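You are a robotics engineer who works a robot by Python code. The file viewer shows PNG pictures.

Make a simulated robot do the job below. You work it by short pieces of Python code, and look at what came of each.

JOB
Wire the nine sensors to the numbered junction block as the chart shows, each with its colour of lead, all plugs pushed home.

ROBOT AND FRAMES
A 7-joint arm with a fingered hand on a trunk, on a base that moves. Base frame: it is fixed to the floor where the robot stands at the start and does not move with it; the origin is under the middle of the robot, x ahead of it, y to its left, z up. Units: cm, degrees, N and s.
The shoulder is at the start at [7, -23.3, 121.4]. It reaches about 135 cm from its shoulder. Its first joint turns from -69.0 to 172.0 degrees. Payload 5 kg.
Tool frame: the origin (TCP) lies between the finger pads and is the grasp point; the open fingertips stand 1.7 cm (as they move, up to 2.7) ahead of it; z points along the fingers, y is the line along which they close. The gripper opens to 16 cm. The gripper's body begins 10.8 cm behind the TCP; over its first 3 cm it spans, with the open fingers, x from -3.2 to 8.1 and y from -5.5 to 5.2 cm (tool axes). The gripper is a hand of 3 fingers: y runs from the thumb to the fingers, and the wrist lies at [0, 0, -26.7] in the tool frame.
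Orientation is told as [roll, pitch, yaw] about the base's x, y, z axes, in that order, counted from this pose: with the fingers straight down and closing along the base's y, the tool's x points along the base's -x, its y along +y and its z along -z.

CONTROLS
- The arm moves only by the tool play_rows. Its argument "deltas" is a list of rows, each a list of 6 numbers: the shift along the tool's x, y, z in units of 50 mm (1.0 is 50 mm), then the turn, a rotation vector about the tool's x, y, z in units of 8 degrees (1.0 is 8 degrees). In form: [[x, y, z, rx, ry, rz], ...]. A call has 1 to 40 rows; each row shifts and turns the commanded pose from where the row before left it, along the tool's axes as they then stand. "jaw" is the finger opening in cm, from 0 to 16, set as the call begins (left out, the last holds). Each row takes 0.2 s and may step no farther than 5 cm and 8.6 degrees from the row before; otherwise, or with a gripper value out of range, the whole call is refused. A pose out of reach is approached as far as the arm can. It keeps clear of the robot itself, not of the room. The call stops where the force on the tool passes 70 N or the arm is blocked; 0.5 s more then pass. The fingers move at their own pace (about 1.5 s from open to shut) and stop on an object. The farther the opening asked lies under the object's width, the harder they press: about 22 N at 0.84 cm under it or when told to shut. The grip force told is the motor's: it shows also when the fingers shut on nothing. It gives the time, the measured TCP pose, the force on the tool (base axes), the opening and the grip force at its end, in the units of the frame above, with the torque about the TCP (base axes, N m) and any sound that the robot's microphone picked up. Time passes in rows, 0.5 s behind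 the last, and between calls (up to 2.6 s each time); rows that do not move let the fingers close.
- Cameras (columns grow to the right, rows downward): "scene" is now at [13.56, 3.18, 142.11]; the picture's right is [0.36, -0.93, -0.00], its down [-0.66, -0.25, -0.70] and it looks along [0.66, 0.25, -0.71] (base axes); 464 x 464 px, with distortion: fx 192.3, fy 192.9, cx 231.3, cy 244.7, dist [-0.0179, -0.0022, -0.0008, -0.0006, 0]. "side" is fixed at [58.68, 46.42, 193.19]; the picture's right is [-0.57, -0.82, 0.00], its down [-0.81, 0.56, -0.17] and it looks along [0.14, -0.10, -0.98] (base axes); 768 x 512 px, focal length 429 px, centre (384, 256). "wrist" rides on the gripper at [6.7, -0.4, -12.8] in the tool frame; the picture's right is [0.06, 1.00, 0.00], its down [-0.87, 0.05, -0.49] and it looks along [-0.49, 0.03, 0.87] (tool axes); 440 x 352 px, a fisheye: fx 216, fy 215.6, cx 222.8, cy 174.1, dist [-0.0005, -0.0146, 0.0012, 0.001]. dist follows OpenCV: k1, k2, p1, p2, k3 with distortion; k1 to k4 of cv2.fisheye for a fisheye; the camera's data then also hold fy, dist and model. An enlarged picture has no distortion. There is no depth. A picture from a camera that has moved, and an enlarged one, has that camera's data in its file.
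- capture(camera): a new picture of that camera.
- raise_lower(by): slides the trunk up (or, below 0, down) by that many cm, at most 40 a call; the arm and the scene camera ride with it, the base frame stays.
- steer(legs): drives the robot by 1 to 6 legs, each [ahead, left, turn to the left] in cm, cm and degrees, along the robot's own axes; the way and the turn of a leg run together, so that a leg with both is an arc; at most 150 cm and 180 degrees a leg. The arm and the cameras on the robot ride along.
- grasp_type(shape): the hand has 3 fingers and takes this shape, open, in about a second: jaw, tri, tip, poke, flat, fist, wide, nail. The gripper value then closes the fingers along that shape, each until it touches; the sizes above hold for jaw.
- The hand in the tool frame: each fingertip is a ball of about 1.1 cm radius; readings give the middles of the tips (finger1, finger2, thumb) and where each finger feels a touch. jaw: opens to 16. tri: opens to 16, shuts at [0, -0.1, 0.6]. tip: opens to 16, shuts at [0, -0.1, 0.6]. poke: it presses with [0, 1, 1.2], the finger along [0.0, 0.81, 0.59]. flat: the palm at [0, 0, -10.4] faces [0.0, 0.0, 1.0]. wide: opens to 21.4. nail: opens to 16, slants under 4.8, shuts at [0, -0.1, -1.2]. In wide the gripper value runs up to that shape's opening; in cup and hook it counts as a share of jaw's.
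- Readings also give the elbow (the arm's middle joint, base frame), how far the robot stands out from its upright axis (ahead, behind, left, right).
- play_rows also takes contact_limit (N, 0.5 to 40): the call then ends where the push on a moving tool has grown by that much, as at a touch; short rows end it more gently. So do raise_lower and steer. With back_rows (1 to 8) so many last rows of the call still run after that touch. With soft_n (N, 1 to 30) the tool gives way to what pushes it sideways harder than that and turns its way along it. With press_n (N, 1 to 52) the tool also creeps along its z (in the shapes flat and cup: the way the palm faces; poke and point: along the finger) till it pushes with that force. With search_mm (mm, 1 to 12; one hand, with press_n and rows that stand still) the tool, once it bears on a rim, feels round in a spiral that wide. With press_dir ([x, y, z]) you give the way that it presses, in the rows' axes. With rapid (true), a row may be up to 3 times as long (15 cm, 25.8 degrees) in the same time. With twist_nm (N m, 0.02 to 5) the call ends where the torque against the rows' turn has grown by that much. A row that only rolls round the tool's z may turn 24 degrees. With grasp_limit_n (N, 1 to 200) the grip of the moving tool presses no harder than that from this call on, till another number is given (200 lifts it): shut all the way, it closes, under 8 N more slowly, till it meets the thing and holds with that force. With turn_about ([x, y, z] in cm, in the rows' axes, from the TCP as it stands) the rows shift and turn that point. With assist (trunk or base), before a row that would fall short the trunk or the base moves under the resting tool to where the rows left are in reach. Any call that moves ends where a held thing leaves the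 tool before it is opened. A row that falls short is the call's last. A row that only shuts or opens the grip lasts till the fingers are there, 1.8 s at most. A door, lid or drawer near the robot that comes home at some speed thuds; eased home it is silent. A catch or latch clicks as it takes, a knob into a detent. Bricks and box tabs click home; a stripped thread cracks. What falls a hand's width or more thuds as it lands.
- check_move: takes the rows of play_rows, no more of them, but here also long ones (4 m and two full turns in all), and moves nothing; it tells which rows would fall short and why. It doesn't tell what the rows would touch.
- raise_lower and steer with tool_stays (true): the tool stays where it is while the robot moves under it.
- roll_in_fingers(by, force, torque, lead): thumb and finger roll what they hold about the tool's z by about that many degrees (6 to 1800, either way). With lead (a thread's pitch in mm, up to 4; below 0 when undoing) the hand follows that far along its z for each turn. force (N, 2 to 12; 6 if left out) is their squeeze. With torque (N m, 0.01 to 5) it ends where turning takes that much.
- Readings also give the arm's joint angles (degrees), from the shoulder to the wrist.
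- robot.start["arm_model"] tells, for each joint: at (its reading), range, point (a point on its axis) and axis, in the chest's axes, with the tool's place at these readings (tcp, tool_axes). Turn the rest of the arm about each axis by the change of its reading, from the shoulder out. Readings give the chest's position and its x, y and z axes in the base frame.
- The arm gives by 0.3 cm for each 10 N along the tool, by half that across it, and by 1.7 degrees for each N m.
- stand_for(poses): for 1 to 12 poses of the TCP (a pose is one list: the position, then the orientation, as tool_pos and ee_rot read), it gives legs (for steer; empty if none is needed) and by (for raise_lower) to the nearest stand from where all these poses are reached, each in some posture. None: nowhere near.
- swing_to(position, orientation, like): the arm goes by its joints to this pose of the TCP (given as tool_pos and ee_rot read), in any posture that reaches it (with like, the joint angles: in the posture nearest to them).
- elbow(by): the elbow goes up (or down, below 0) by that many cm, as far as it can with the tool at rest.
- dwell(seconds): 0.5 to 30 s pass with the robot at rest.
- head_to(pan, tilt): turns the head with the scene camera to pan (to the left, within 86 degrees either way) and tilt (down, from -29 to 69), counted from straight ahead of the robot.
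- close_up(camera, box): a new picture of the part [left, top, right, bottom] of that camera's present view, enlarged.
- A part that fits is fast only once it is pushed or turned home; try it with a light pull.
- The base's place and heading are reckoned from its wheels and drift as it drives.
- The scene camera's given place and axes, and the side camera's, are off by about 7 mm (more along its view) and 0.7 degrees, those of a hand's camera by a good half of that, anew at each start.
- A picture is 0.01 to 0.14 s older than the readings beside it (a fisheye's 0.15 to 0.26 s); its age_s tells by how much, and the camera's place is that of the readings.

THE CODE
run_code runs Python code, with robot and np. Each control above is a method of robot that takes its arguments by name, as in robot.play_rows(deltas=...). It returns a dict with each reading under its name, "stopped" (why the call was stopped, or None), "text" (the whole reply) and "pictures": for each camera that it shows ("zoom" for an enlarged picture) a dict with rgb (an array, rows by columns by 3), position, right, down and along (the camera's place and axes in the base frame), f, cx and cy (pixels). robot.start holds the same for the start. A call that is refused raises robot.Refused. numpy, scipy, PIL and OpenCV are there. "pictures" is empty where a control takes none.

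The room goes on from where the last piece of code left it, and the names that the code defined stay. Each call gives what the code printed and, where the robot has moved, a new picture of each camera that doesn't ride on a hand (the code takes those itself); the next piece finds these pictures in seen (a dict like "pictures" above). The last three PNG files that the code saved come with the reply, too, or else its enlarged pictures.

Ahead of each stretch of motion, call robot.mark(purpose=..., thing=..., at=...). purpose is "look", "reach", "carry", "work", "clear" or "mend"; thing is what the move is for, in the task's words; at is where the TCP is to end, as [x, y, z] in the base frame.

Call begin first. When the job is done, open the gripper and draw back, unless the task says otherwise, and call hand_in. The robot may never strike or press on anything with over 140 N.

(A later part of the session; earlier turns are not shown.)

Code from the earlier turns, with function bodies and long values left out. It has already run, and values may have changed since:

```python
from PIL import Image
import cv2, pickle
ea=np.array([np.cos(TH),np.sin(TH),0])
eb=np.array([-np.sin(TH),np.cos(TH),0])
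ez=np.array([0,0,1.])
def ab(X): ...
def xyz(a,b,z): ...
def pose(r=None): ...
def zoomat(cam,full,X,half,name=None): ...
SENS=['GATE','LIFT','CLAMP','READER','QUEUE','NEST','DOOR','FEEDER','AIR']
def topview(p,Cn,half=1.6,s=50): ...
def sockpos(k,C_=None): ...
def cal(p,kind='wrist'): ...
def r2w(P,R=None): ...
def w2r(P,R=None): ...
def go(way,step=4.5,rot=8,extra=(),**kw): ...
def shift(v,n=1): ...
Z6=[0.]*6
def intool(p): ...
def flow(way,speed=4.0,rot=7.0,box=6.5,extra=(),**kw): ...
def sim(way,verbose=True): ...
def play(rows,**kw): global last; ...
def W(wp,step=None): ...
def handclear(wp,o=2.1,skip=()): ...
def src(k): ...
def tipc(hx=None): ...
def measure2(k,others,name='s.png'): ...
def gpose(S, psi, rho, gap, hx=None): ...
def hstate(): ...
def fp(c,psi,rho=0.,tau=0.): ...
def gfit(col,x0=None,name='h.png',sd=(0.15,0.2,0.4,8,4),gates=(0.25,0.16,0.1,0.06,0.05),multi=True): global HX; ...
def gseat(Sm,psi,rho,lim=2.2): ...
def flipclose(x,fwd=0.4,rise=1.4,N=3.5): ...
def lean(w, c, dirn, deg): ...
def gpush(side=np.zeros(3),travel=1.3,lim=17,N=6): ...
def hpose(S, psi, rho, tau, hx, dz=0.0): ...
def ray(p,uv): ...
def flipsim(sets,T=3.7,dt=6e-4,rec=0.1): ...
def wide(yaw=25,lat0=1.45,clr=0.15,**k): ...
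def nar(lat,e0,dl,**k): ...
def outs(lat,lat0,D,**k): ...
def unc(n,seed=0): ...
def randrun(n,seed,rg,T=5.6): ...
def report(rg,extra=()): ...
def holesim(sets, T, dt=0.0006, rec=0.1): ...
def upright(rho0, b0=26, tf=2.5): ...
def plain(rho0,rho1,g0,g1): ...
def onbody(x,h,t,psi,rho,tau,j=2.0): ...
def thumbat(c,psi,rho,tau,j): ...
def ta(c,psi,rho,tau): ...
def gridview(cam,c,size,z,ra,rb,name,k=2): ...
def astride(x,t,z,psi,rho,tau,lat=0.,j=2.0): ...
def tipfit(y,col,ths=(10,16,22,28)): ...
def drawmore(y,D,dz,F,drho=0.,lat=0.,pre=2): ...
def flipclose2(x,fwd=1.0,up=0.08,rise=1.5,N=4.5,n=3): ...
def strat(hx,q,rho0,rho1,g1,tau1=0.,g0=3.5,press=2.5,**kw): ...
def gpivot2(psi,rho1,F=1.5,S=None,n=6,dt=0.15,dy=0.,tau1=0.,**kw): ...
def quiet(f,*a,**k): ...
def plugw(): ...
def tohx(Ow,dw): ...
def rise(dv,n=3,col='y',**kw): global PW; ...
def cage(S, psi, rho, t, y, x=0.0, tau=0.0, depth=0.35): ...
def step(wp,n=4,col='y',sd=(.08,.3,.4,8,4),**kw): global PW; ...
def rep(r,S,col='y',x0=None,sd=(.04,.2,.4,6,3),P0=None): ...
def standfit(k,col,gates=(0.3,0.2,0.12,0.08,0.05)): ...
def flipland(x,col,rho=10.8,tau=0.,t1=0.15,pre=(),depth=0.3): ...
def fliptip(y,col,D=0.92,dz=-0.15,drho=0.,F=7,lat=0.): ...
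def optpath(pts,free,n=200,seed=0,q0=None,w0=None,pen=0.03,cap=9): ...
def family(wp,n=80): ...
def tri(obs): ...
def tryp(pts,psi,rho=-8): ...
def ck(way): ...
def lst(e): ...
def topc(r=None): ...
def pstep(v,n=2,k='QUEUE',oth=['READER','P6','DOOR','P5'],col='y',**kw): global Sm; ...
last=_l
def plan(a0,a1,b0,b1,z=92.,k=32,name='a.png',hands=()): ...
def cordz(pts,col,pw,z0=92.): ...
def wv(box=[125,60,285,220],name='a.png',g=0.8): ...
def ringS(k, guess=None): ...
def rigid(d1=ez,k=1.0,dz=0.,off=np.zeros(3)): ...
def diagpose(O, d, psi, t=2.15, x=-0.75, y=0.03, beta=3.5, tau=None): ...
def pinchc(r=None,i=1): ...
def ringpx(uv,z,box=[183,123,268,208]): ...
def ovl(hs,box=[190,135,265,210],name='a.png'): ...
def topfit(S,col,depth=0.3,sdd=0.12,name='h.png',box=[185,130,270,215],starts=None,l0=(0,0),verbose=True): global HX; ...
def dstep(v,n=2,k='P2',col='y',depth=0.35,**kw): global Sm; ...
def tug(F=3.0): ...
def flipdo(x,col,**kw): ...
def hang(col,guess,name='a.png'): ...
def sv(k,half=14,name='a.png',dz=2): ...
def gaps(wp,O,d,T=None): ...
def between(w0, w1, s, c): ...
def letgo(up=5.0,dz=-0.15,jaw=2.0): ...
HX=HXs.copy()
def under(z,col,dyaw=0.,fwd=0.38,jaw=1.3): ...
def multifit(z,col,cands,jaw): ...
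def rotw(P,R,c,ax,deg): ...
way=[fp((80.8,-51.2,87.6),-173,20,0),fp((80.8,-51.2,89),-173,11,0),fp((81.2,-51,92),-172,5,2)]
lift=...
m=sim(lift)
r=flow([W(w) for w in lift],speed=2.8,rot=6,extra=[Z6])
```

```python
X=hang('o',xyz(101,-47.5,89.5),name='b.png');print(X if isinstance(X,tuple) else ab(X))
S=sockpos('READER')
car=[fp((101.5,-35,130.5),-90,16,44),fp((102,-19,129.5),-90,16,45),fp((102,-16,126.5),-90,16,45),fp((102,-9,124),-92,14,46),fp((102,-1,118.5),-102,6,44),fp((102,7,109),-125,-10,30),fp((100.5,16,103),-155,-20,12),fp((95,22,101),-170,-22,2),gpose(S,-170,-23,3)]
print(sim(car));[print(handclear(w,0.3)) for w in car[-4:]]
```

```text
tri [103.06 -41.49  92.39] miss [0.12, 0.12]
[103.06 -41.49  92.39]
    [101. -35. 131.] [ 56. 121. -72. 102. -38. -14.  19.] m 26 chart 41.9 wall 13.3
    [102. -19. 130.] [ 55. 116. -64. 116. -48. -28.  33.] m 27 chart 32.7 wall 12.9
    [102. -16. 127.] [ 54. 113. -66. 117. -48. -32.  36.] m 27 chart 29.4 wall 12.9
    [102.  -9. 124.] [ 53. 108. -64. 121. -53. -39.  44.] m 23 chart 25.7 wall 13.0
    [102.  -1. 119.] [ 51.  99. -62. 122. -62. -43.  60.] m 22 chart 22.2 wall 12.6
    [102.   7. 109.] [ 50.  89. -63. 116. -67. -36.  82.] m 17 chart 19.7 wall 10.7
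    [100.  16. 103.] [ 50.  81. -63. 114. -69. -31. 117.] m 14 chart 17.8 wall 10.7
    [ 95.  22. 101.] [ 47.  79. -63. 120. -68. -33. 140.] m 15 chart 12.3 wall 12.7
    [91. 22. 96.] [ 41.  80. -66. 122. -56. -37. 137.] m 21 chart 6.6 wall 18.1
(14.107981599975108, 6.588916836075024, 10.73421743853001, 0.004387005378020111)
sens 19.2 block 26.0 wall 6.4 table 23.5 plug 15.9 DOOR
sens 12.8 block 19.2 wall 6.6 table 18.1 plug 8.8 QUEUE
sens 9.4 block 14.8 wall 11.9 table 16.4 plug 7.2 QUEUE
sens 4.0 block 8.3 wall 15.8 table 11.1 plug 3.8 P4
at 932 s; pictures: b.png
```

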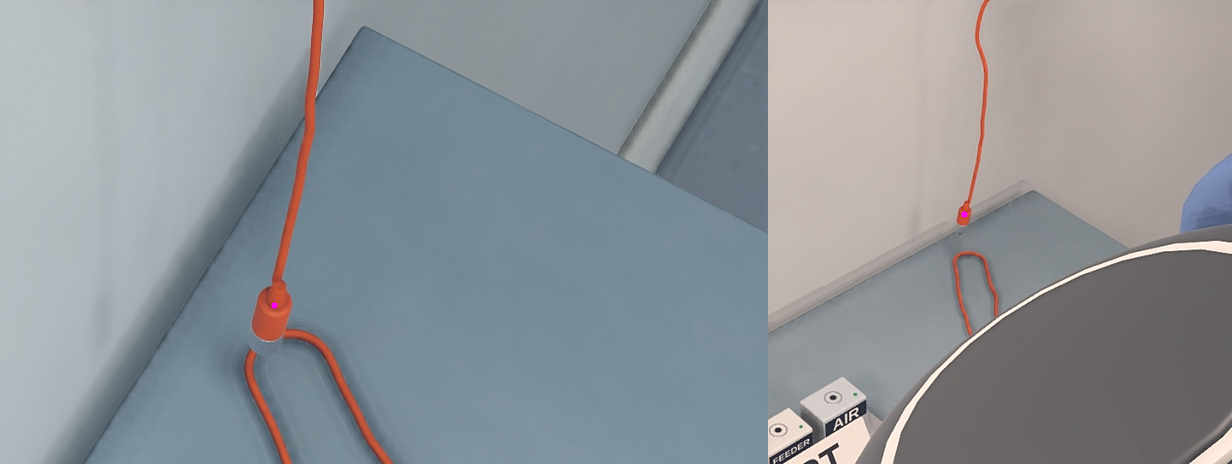

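```python
car=[fp((100.7,-36,129.3),-90,16,44),fp((100,-22,125.6),-90,16,45),fp((100,-15,122.5),-90,15,45),fp((100.5,-7,117),-97,10,42),fp((101.5,1,109.5),-112,-3,34),fp((101.5,9,105),-132,-13,24)]
m=sim(car);assert m[0]>5 and m[2]>5
r=flow([W(w) for w in car],speed=2.5,rot=6);print(r.get('touch'),r['fingertips'])
sv('FEEDER',half=42,name='b.png',dz=4);im=plan(84,110,-30,24,z=85,k=18,name='a.png')
```

```text
[100. -36. 130.] [ 57. 121. -74. 102. -36. -14.  18.] m 26 chart 41.5 wall 13.5
    [100. -22. 126.] [ 56. 118. -73. 115. -40. -28.  29.] m 26 chart 30.2 wall 14.3
    [100. -15. 123.] [ 55. 114. -72. 120. -43. -34.  35.] m 24 chart 25.1 wall 14.9
    [100.  -7. 117.] [ 54. 104. -70. 121. -53. -40.  49.] m 23 chart 20.7 wall 13.8
    [101.   1. 110.] [ 53.  95. -70. 117. -58. -36.  65.] m 24 chart 18.9 wall 11.6
    [101.   9. 105.] [ 54.  86. -69. 114. -65. -33.  89.] m 19 chart 18.5 wall 10.5
rows 34
t 942.2 stopped: None
  tool_pos [87.95, 49.93, 105.72] | ee_rot [13.1, -23.8, -17.1] | ft_force [-0.2, 0.5, -0.1] | torque [-0.03, -0.02, -0.04] | opening 0.09 | grip_force 3.3 | fingertips [[1.41, 0.61, 0.63], [-1.49, 0.3, 0.58], [0.02, -1.68, 0.38]] | joint angles [53.6, 87.2, -68.8, 114.9, -64.4, -32.4, 88.7] | elbow [65.75, 4.99, 149.36]
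  * touch [[0.75, 0.3, 0.57], [-0.75, 0.34, 0.41], [0.02, -0.81, 0.93]]
  * joints allow a turn about the tool's z of [80.0, -260.0]
   pinch ab [101.65   8.71 105.52] psi 118.7 tilt -18.1 roll 18.3 elbow ab [ 62. -22. 149.] chart 18.4 wall 10.9
[[0.75, 0.3, 0.57], [-0.75, 0.34, 0.41], [0.02, -0.81, 0.93]] [[1.41, 0.61, 0.63], [-1.49, 0.3, 0.58], [0.02, -1.68, 0.38]]
at 943 s; pictures: scene, side, b.png, a.png
```

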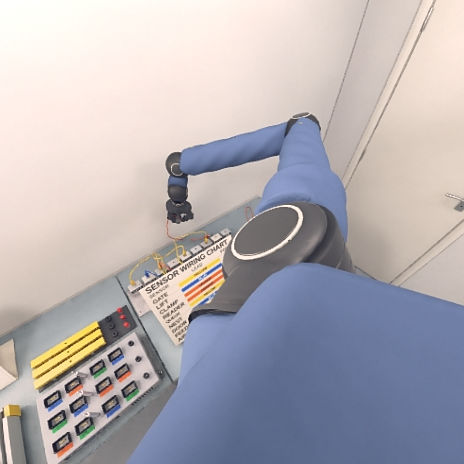

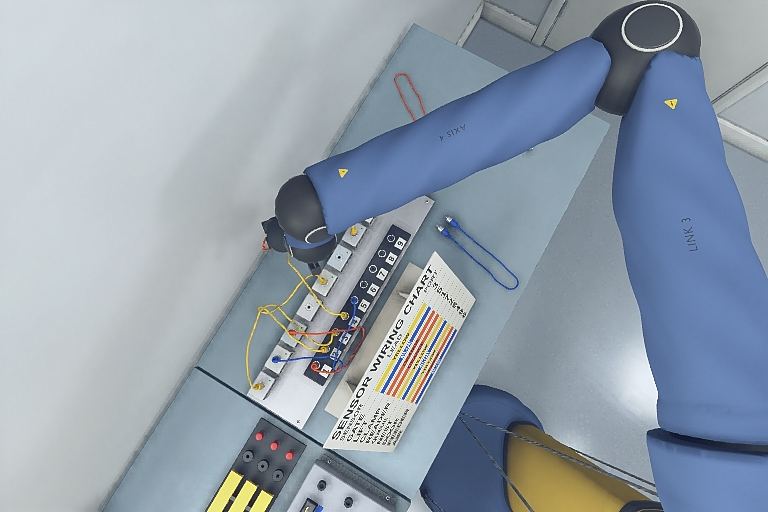

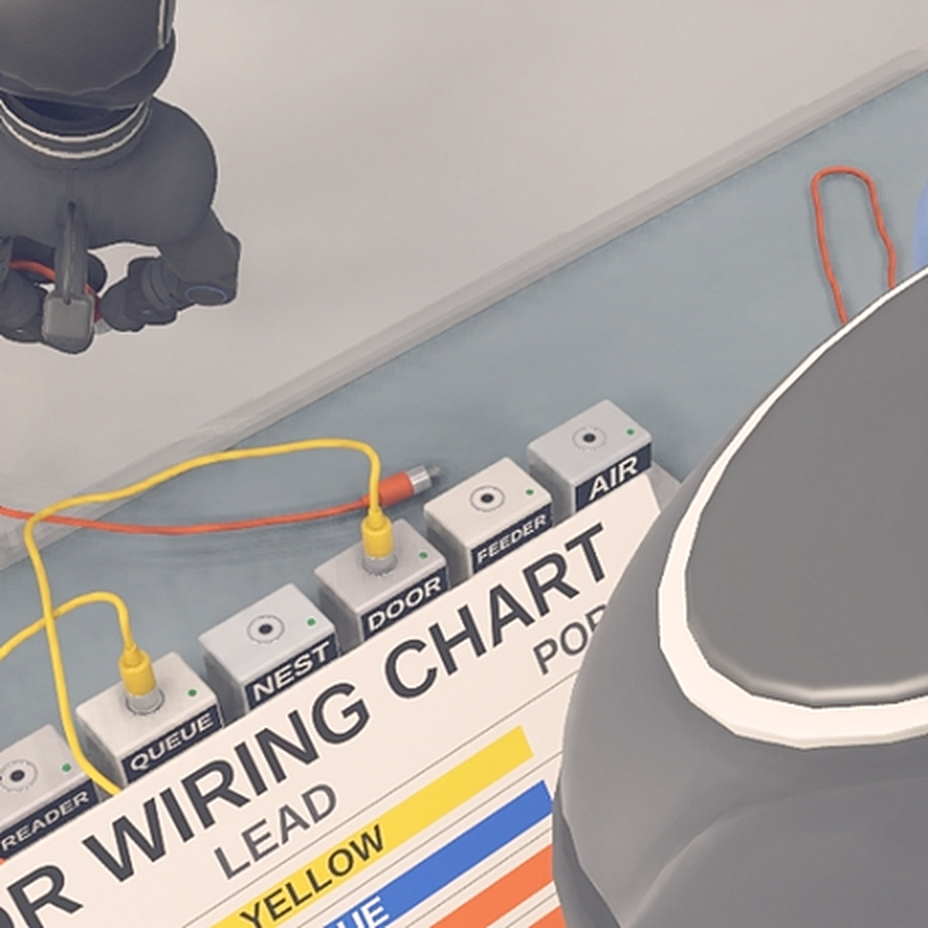

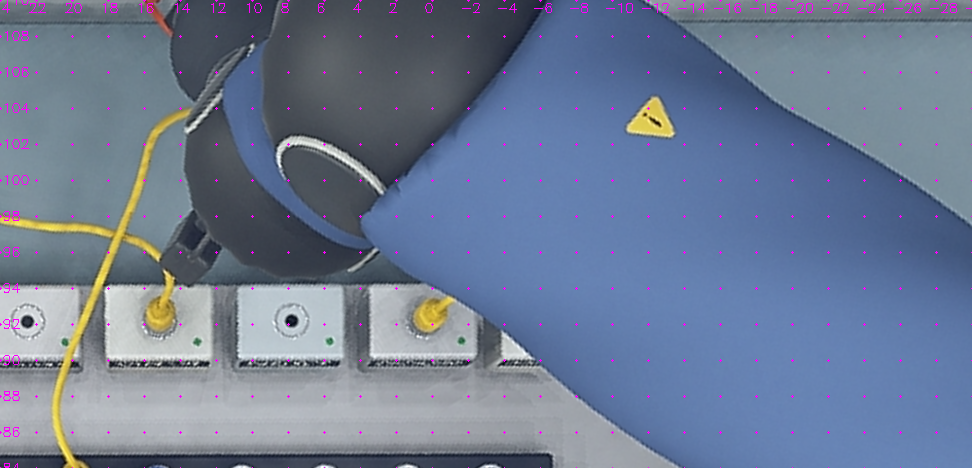

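```python
hx=gfit('o',multi=False);psi=-170;rho=-float(round(HX[3]))
car=[fp((98.5,15,103.5),-150,-19,12),fp((94,21,101.5),-167,-22,3),gpose(S,psi,rho,5.5),gpose(S,psi,rho,2.0)]
m=sim(car+[gpose(S,psi,rho,-0.4)]);print(handclear(gpose(S,psi,rho,-0.4),0.3));assert m[0]>5 and m[1]>2.5
r=flow([W(w) for w in car[:-1]]+[W(car[-1],1.5)],speed=2.6,rot=6,extra=[Z6]);print(r.get('touch'),r['fingertips'])
hx=gfit('o',multi=False);OTH=['NEST','P6','P7','P8','FEEDER'];Sm=measure2('READER',OTH);wv([110,50,300,240])
```

```text
gfit [ 0.01  0.2   1.73 22.79 -1.15] pin end [-0.03 -0.7   2.75] n 76 q 68 rms 0.010 sd [0.04 0.04 0.1  1.55 1.39] t of pads [1.89 1.76 1.21] gaps [-0.16 -0.1   0.06]
    [ 98.  15. 104.] [ 53.  84. -69. 116. -65. -29. 112.] m 18 chart 16.4 wall 11.3
    [ 94.  21. 102.] [ 52.  81. -69. 122. -65. -33. 137.] m 19 chart 11.5 wall 14.2
    [91. 22. 99.] [ 48.  82. -71. 123. -57. -35. 138.] m 21 chart 7.6 wall 18.7
    [91. 22. 95.] [ 45.  81. -73. 121. -52. -37. 135.] m 23 chart 6.2 wall 20.1
    [91. 22. 93.] [ 44.  80. -74. 120. -48. -37. 133.] m 24 chart 5.3 wall 20.1
sens 0.6 block 5.2 wall 15.8 table 7.7 plug 0.8 P4
rows 19
t 950.7 stopped: None
  tool_pos [73.5, 57.06, 95.06] | ee_rot [22.7, 1.2, -54.8] | ft_force [0.3, -0.2, -0.1] | torque [-0.03, -0.04, -0.03] | opening 0.08 | grip_force 3.1 | fingertips [[1.41, 0.61, 0.63], [-1.49, 0.3, 0.58], [0.02, -1.68, 0.38]] | joint angles [46.4, 81.4, -74.2, 121.3, -51.3, -35.8, 134.6] | elbow [67.17, 8.35, 144.18]
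  * touch [[0.7, 0.4, 0.5], [-0.67, 0.39, 0.38], [0.07, -0.78, 0.81]]
  * joints allow a turn about the tool's z of [30.0, -300.0]
   pinch ab [91.1  21.15 94.52] psi 74.2 tilt 11.3 roll 17.3 elbow ab [ 65. -20. 144.] chart 6.3 wall 20.1
[[0.7, 0.4, 0.5], [-0.67, 0.39, 0.38], [0.07, -0.78, 0.81]] [[1.41, 0.61, 0.63], [-1.49, 0.3, 0.58], [0.02, -1.68, 0.38]]
gfit [ 0.03  0.19  1.69 21.2  -1.91] pin end [-0.05 -0.64  2.73] n 81 q 74 rms 0.012 sd [0.04 0.04 0.1  1.45 1.34] t of pads [1.86 1.7  1.22] gaps [-0.18 -0.08  0.06]
   READER off [0.05 0.23] q 0.53
   NEST off [0.04 0.24] q 0.51
   P6 off [-0.57  0.16] q 0.01
   P7 off [ 0.35 -0.52] q 0.01
   P8 off [ 0.2 -0.6] q 0.03
   FEEDER off [ 0.22 -0.6 ] q 0.02
socket shift [-0.02  0.03 -0.09] rot [0.02 0.01 0.21] sd [0.04 0.02 0.07] px 0.2 ['READER', 'NEST']
pin end - socket [ 0.15 -0.39  2.07]
at 951 s; pictures: scene, side, h.png, s.png, a.png
```

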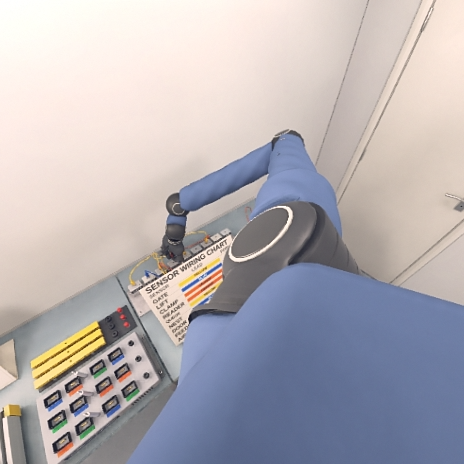

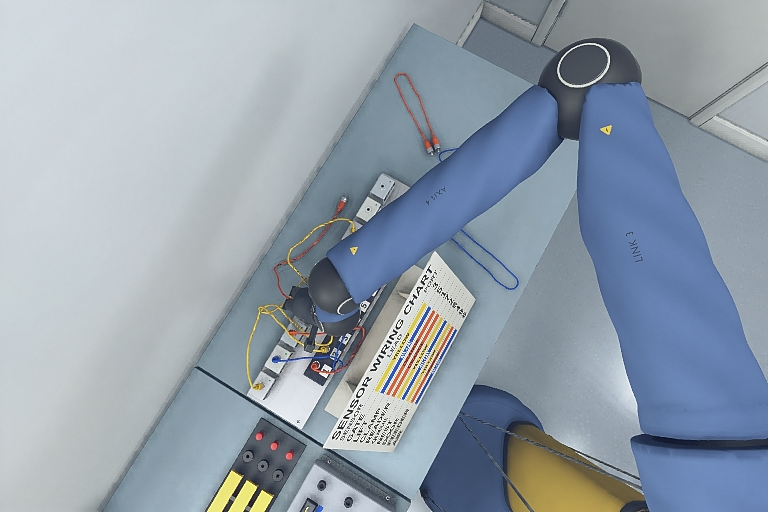

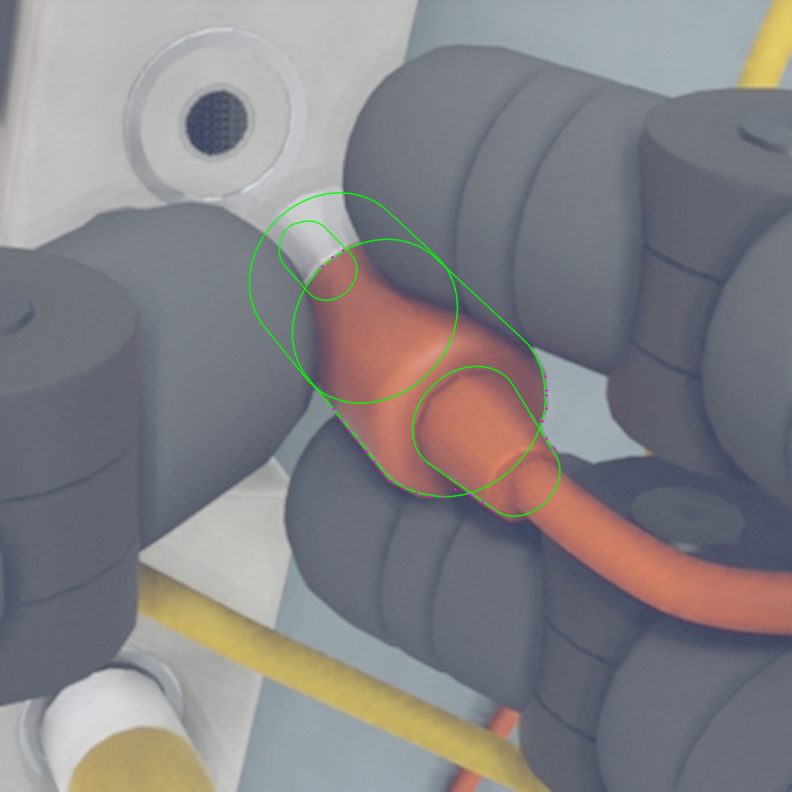

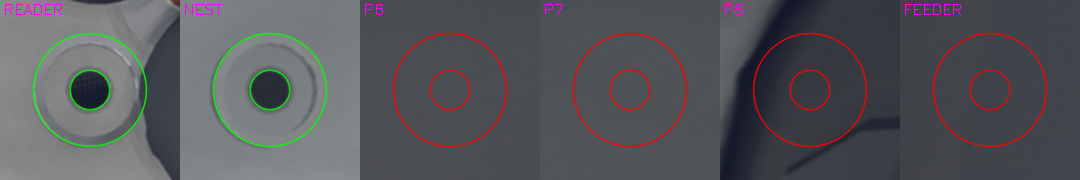

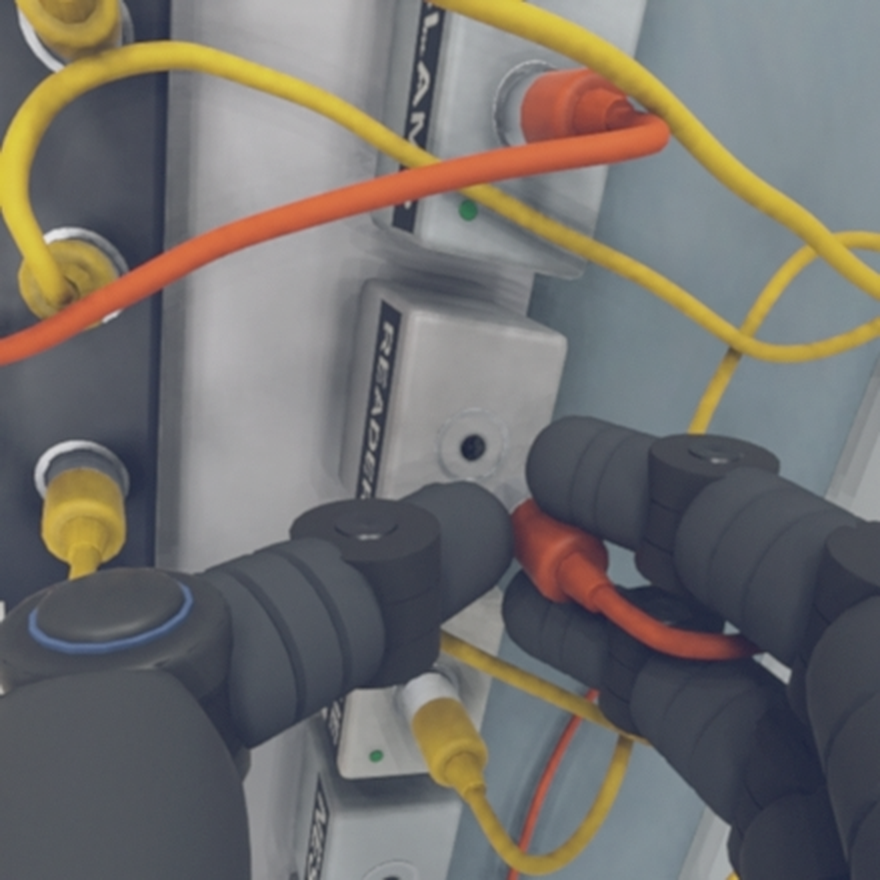

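```python
psi=-177;rho=-21;print(handclear(gpose(Sm,psi,rho,-0.5),0.3))
robot.mark(purpose='work',thing='orange plug into READER',at=[float(v) for v in w2r(*gpose(Sm,psi,rho,-0.8))[0]])
r=go([W(gpose(Sm,psi,rho,1.1),0.6),W(gpose(Sm,psi,rho,0.6),0.3)],rot=4,extra=[Z6]);hx=gfit('o',multi=False);Sm=measure2('READER',OTH);print(hstate())
```

```text
sens 0.4 block 5.2 wall 15.7 table 7.4 plug 1.3 P4
t 951.9 stopped: None
  tool_pos [72.91, 57.49, 93.67] | ee_rot [21.0, 1.8, -62.1] | ft_force [-0.1, -0.9, 0.4] | torque [0.02, 0.01, -0.01] | opening 0.08 | grip_force 3.3 | fingertips [[1.41, 0.61, 0.63], [-1.49, 0.3, 0.58], [0.02, -1.68, 0.38]] | joint angles [46.3, 78.7, -74.0, 120.0, -55.5, -37.3, 144.3] | elbow [67.72, 9.82, 142.59]
  * touch [[0.7, 0.41, 0.5], [-0.7, 0.41, 0.42], [-0.01, -0.79, 0.8]]
  * joints allow a turn about the tool's z of [30.0, -310.0]
   pinch ab [90.64 21.77 93.12] psi 67.0 tilt 11.0 roll 15.6 elbow ab [ 66. -19. 143.] chart 5.9 wall 20.2
gfit [ 0.03  0.19  1.69 20.96 -1.94] pin end [-0.05 -0.63  2.74] n 81 q 74 rms 0.010 sd [0.04 0.04 0.1  1.44 1.34] t of pads [1.86 1.7  1.23] gaps [-0.18 -0.09  0.07]
   READER off [-0.46  0.46] q 0.13
   NEST off [-0.06  0.5 ] q 0.52
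   P6 off [-0.06 -0.3 ] q 0.01
   P7 off [-0.41 -0.46] q 0.03
   P8 off [-0.25 -0.06] q 0.04
   FEEDER off [-0.19 -0.2 ] q 0.01
socket shift [-0.11  0.21 -0.04] rot [ 0.02  0.01 -0.01] sd [0.14 0.14 0.14] px 0.0 ['NEST']
pin end - socket [-0.17  0.03  0.61]
pin tip [90.91 22.53 90.59] psi -177.7 rho -21.0 tau -1.8 lean [-0.05  0.13]
at 952 s; pictures: scene, side, h.png, s.png
```

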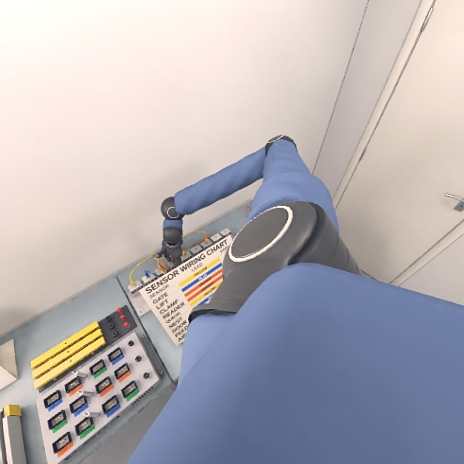

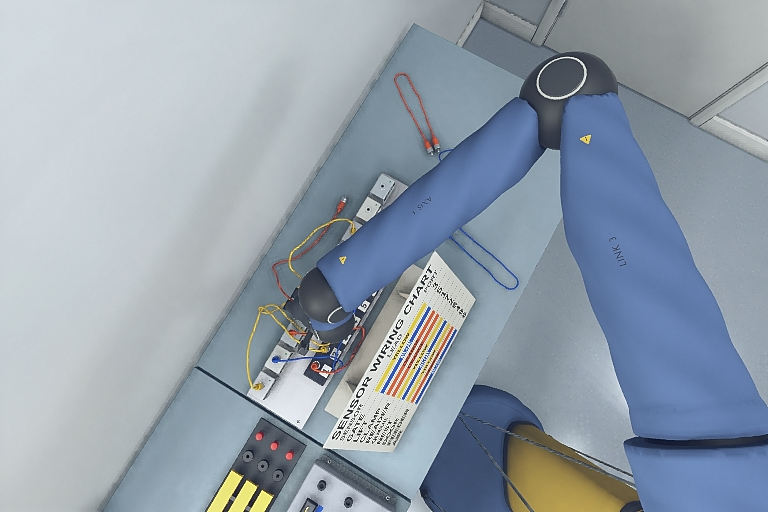

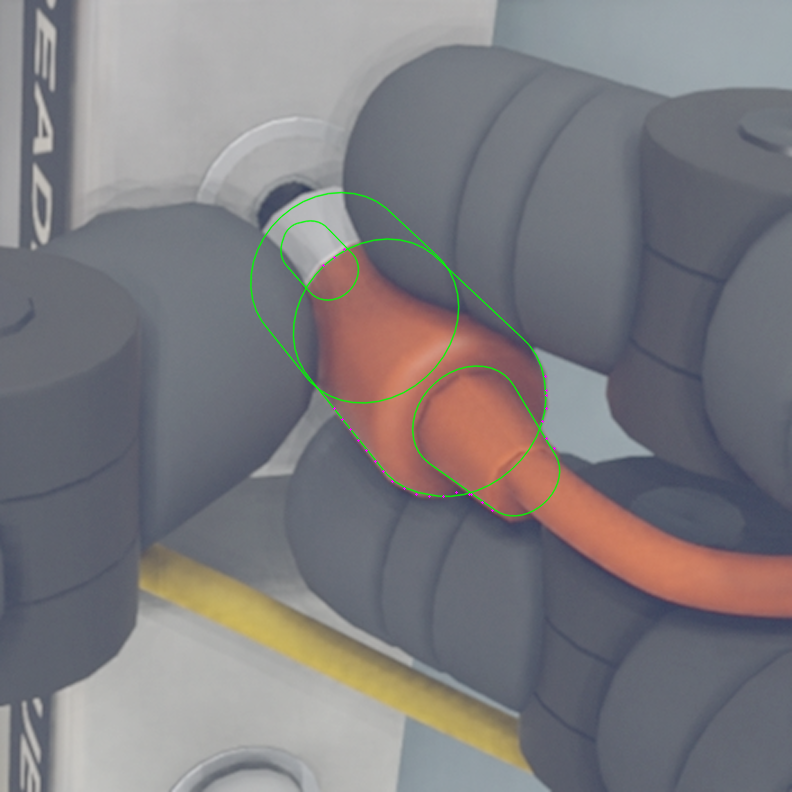

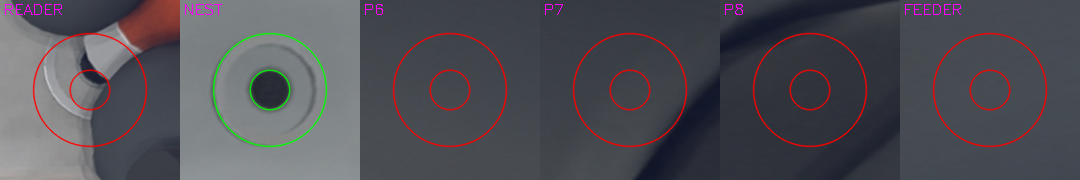

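```python
def arcsock(k,X0,rng_=0.35,s=80,name='s.png',plug=True):
    w=cal(robot.capture(camera='wrist')['pictures']['wrist']);p=cal(zoomat('wrist',w,X0,36));half=1.15+rng_
    im=topview(p,X0,half,s).astype(np.float32);N=im.shape[0];yy,xx=np.mgrid[:N,:N];G=X0+ea*(half-(yy[...,None]+.5)/s)+eb*(half-(xx[...,None]+.5)/s)
    P,R=r2w(*pose());cam=intool(p);C0=p['position'];U=G-C0;U/=np.linalg.norm(U,axis=2,keepdims=True);vis=np.ones((N,N),bool)
    def ball(c,r_): v=c-C0;return np.linalg.norm(v-(U@v)[...,None]*U,axis=2)>r_
    if plug:
        O,d=plugw()
        for t in np.arange(0,3.01,0.15):
            den=U@d;q=C0+U*(((O+t*d-C0)@d)/den)[...,None];vis&=np.linalg.norm(q-(O+t*d),axis=2)>0.82
    g=cv2.GaussianBlur(im.mean(2),(0,0),1.3)
    T=np.array(last['fingertips']);geo=np.ones((N,N),bool)
    for i in range(3):
        sg=-1 if i==2 else 1
        for t in (0,0.7,1.4,2.1): geo&=ball(P+R@(T[i]+t*np.array([0,0.6*sg,-0.8])),1.2 if i==2 else 1.05)
    vis&=geo
    gx=cv2.Sobel(g,cv2.CV_32F,1,0)/8;gy=cv2.Sobel(g,cv2.CV_32F,0,1)/8;mg=np.sqrt(gx*gx+gy*gy)+1.5;nx,ny=gx/mg*vis,gy/mg*vis
    n=int(1.1*s);y_,x_=np.mgrid[-n:n+1,-n:n+1]/s;rr=np.hypot(x_,y_)+1e-6;ux,uy=x_/rr,y_/rr;gs=lambda r0,w=0.03:np.exp(-0.5*((rr-r0)/w)**2)
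    if k in SENS: Ws=3.0*gs(0.34,0.035);Wq=1.0*(gs(0.79)+gs(0.94))
    else: Ws=gs(0.785)-gs(0.945)+0.7*(gs(0.31,0.03)-gs(0.41,0.03));Wq=0.2*(gs(0.785)+gs(0.945))
    mt=lambda a,t:cv2.matchTemplate(a.astype(np.float32),t.astype(np.float32),cv2.TM_CCORR)
    sc_=mt(nx,Ws*ux)+mt(ny,Ws*uy)+mt(nx*nx-ny*ny,Wq*(ux*ux-uy*uy))+mt(2*nx*ny,Wq*2*ux*uy);wt=mt(vis,np.abs(Ws)+Wq);sc_/=np.sqrt(wt*(np.abs(Ws).sum()+Wq.sum()))+1e-3
    y,x=np.unravel_index(sc_.argmax(),sc_.shape);q=sc_.max();x+=n;y+=n;X=X0+ea*(half-(y+.5)/s)+eb*(half-(x+.5)/s)
    if name:
        o=np.clip(im*np.where(vis,1,0.6)[...,None],0,255).astype(np.uint8);o=cv2.resize(o,None,fx=2.5,fy=2.5,interpolation=cv2.INTER_CUBIC)
        for r_ in (0.34,0.79,0.94): cv2.circle(o,(int((x+.5)*2.5),int((y+.5)*2.5)),int(r_*s*2.5),(0,255,0),1,cv2.LINE_AA)
        Image.fromarray(o).save(name)
    print('arc',k,'off',ab(X-X0)[:2],'from nominal',ab(X-sockpos(k)),'q %.2f'%q,'pin end - socket',ab(P+R@tipc()-X)-[0,0,0.3]);return X
Sm2=arcsock('READER',np.r_[Sm[:2],sockpos('READER')[2]-0.08])
```

```text
arc READER off [0.11 0.04] from nominal [-0.01  0.26 -0.08] q 0.26 pin end - socket [-0.28 -0.01  0.65]
at 952 s; pictures: s.png
```

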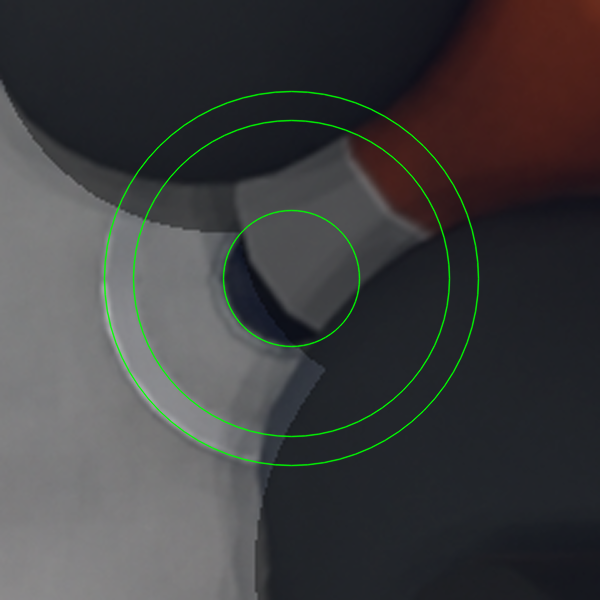

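```python
Sm=Sm2;e=gseat(Sm,psi,rho,lim=2.8);hx=gfit('o',multi=False);Sm=arcsock('READER',Sm,rng_=0.25);print(hstate())
```

```text
t 953.4 stopped: stopped in row 5: the force on the tool changed by as much as was asked; the commanded pose now lies on the row's line, as far along as the tool got
  tool_pos [73.39, 57.54, 93.21] | ee_rot [20.9, 1.9, -62.2] | ft_force [-1.0, -1.8, 0.8] | torque [-0.04, 0.06, -0.01] | opening 0.14 | grip_force 2.8 | fingertips [[1.41, 0.61, 0.63], [-1.49, 0.3, 0.58], [0.02, -1.68, 0.38]] | joint angles [46.1, 78.5, -73.9, 119.2, -55.0, -37.0, 143.6] | elbow [68.08, 10.13, 142.17]
  * touch [[0.68, 0.36, 0.52], [-0.75, 0.41, 0.43], [-0.02, -0.77, 0.82]]
  * joints allow a turn about the tool's z of [30.0, -310.0]
  * stopped in row 5 the force on the tool changed by as much as was asked; the commanded pose now lies on the row's line, as far along as the tool got
   pinch ab [91.1  21.61 92.66] psi 66.9 tilt 11.0 roll 15.4 elbow ab [ 66. -18. 142.] chart 6.2 wall 19.7
pin tip - socket [ 0.17 -0.16  0.19] force [-1.67 -1.21  0.8 ]
gfit [ 0.    0.19  1.75 24.75 -2.64] pin end [-0.11 -0.79  2.73] n 81 q 75 rms 0.010 sd [0.04 0.04 0.1  1.66 1.34] t of pads [1.96 1.74 1.17] gaps [-0.16 -0.11  0.03]
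arc READER off [ 0.03 -0.23] from nominal [ 0.02  0.02 -0.08] q 0.21 pin end - socket [-0.02  0.    0.14]
pin tip [91.2  22.32 90.08] psi -177.8 rho -20.9 tau -1.9 lean [3.8  0.94]
at 953 s; pictures: scene, side, h.png, s.png
```

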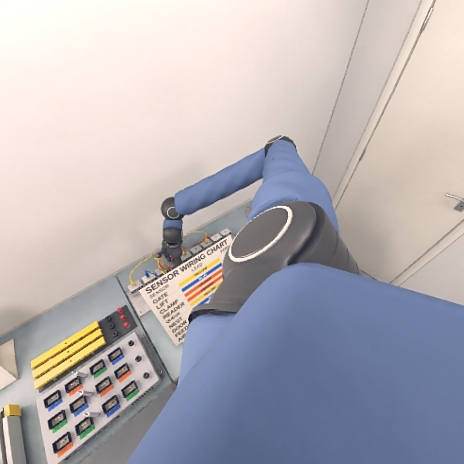

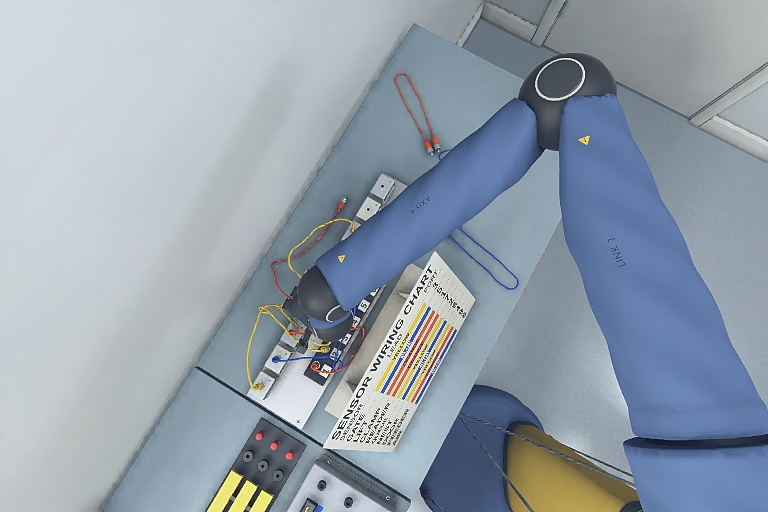

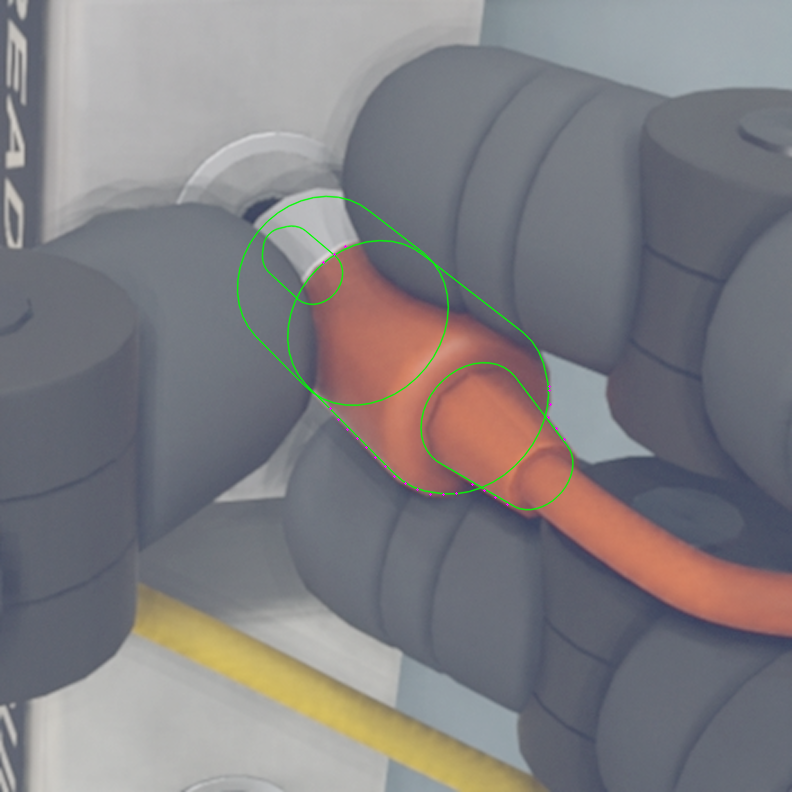

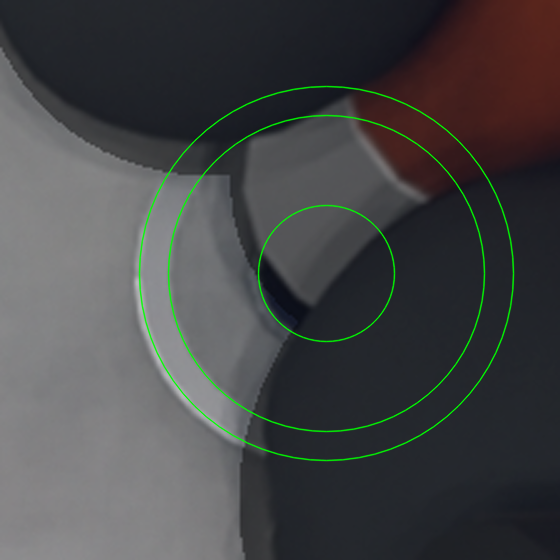

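```python
def astep(v,k,col,n=2,lim=None,**kw):
    global Sm
    P0=pose()[0].copy();r=play(shift(v,n)+[Z6]*2,**kw);F=ab(np.array(r.get('mean force',r['ft_force'])))
    print('heard',r.get('heard'),r['stopped'] and r['stopped'][:50],'F',F,'moved',ab(pose()[0]-P0),[t[1] for t in r['fingertips']],r['grip_force'],[t is not None for t in (r.get('touch') or [None]*3)])
    quiet(gfit,col,multi=False);Sm=arcsock(k,Sm,rng_=0.3);print('hx',HX,hstate(),handclear(r2w(*pose()),0.3));return r
r=astep(-0.15*ea-0.06*eb-0.35*ez,'READER','o',n=3)
```

```text
heard None None F [-1.34 -0.09  3.81] moved [-0.04  0.1  -0.23] [0.61, 0.3, -1.68] 2.8 [True, True, True]
arc READER off [-0.11  0.23] from nominal [-0.08  0.26 -0.08] q 0.15 pin end - socket [ 0.08 -0.09  0.01]
hx [ 0.03  0.17  1.64 23.7  -2.39] pin tip [91.19 22.45 89.95] psi -177.7 rho -21.0 tau -1.8 lean [2.66 0.73] sens 0.9 block 5.6 wall 15.6 table 7.9 plug 1.8 P4
at 955 s; pictures: scene, side, h.png, s.png
```

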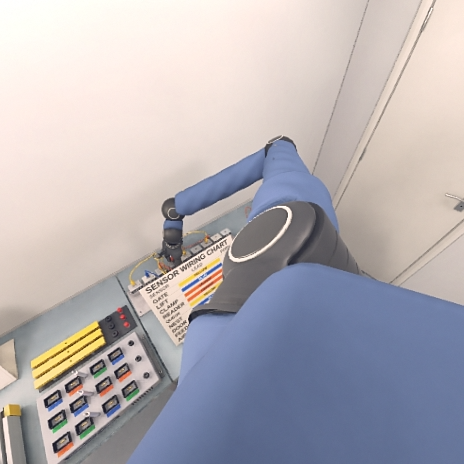

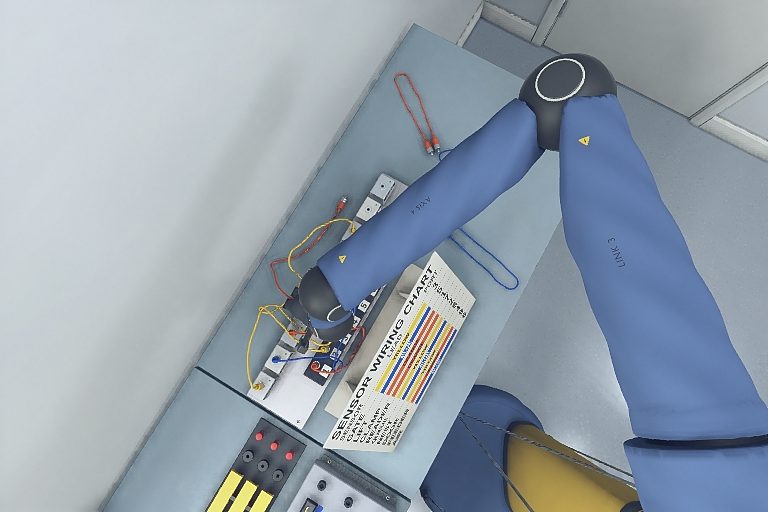

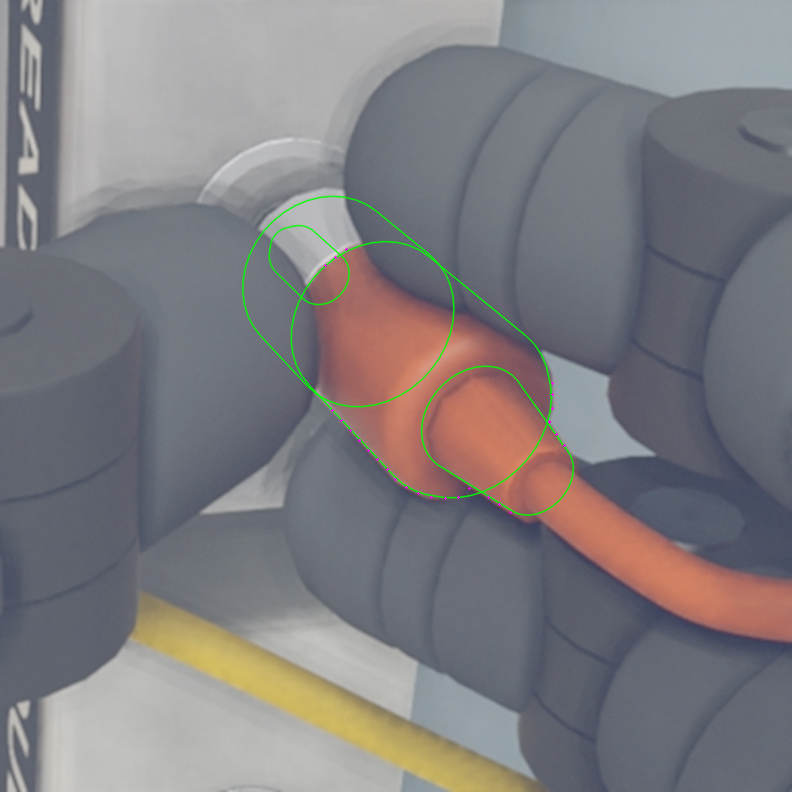

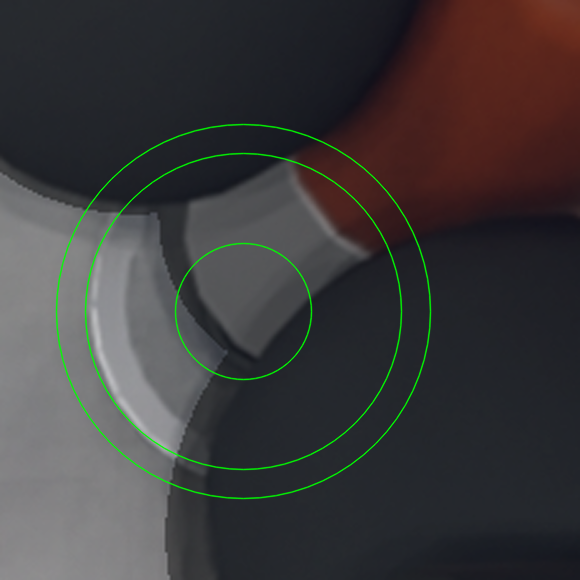

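```python
Sm=Sm+0.04*ea-0.17*eb
r=astep(-0.16*ea-0.02*eb-0.2*ez,'READER','o',n=2);w=wv([140,80,280,220])
```

```text
heard None None F [0.1  0.04 4.73] moved [-0.16 -0.11 -0.04] [0.61, 0.3, -1.68] 2.7 [True, True, True]
arc READER off [-0.08  0.06] from nominal [-0.12  0.14 -0.08] q 0.15 pin end - socket [ 0.04 -0.07  0.04]
hx [ 0.06  0.17  1.56 21.58 -2.81] pin tip [91.11 22.36 89.98] psi -177.7 rho -21.1 tau -1.8 lean [0.42 1.04] sens 0.9 block 5.5 wall 15.8 table 7.8 plug 1.6 P4
at 955 s; pictures: scene, side, h.png, s.png, a.png
```

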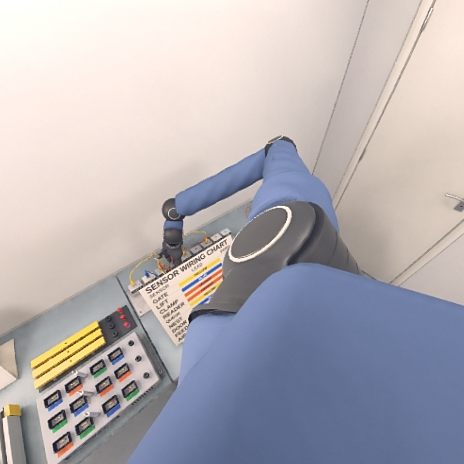

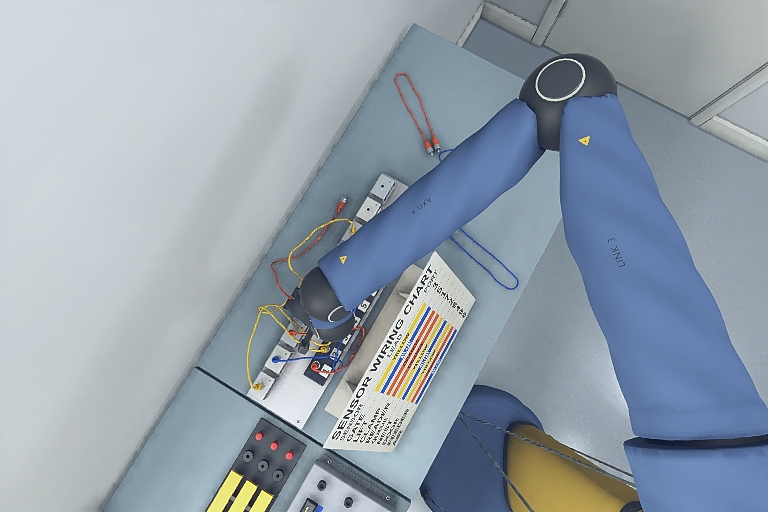

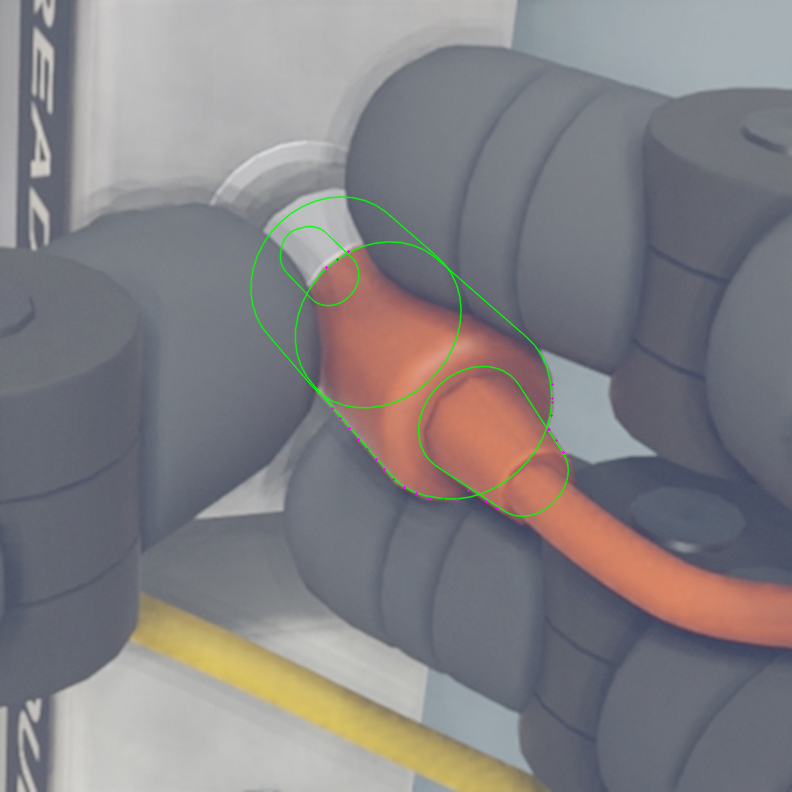

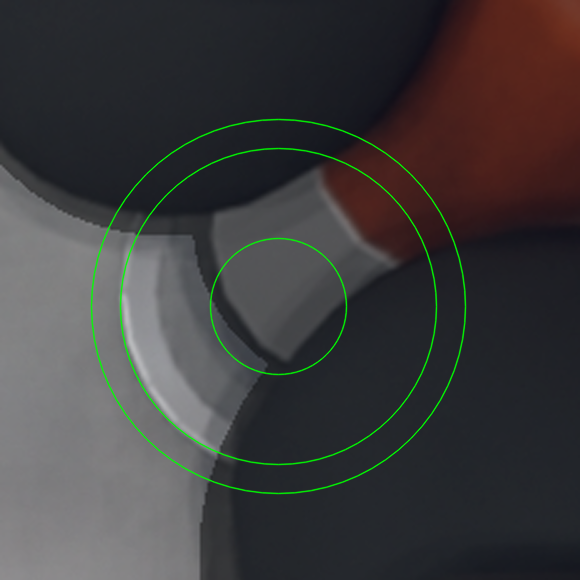

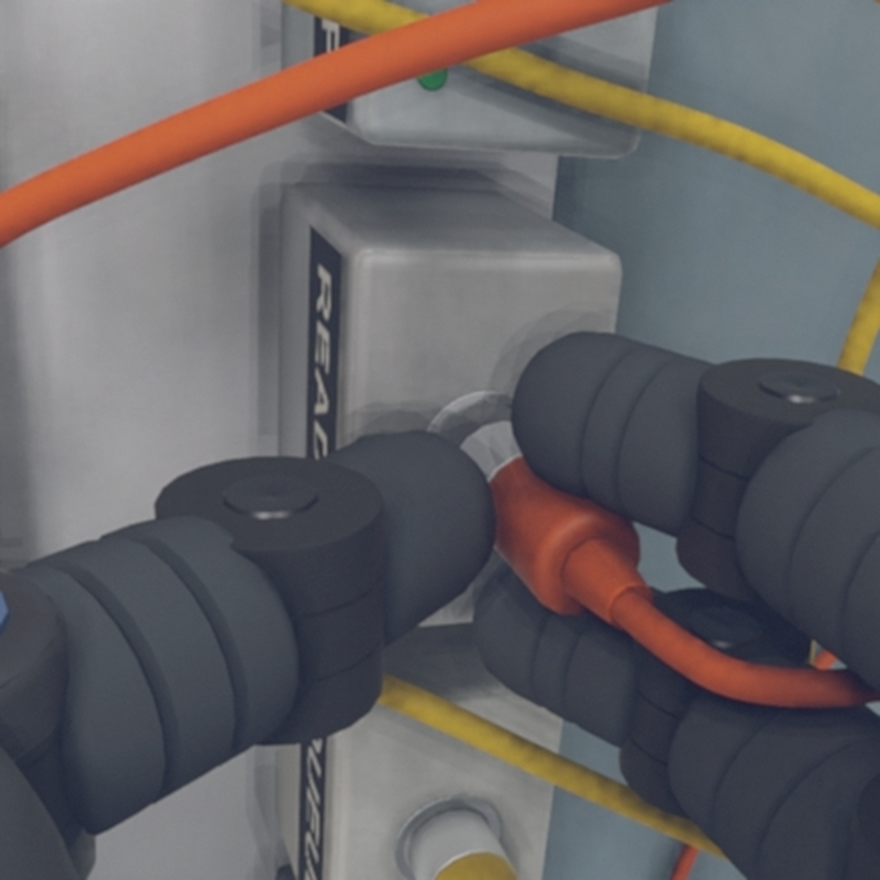

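```python
Sm=Sm-0.16*eb
P0=pose()[0].copy();r=play(shift(-0.35*ez-0.02*eb,3)+[Z6]*2);print(ab(np.array(r['mean force'])),ab(pose()[0]-P0),r['fingertips'],r.get('heard'));hx=gfit('o',multi=False);print(hstate(),handclear(r2w(*pose()),0.3))
```

```text
[-0.31  0.11  4.4 ] [-0.13 -0.06 -0.59] [[1.41, 0.61, 0.63], [-1.52, 0.21, 0.59], [0.01, -1.58, 0.46]] None
gfit [ 0.02  0.26  1.42 21.17 -2.42] pin end [-0.06 -0.47  2.48] n 83 q 78 rms 0.010 sd [0.04 0.04 0.11 1.59 1.48] t of pads [1.57 1.34 0.88] gaps [-0.19 -0.07  0.01]
pin tip [91.09 22.28 89.57] psi -177.7 rho -21.1 tau -1.8 lean [0.04 0.63] sens 0.3 block 4.9 wall 15.9 table 7.3 plug 1.1 P4
at 957 s; pictures: scene, side, h.png
```

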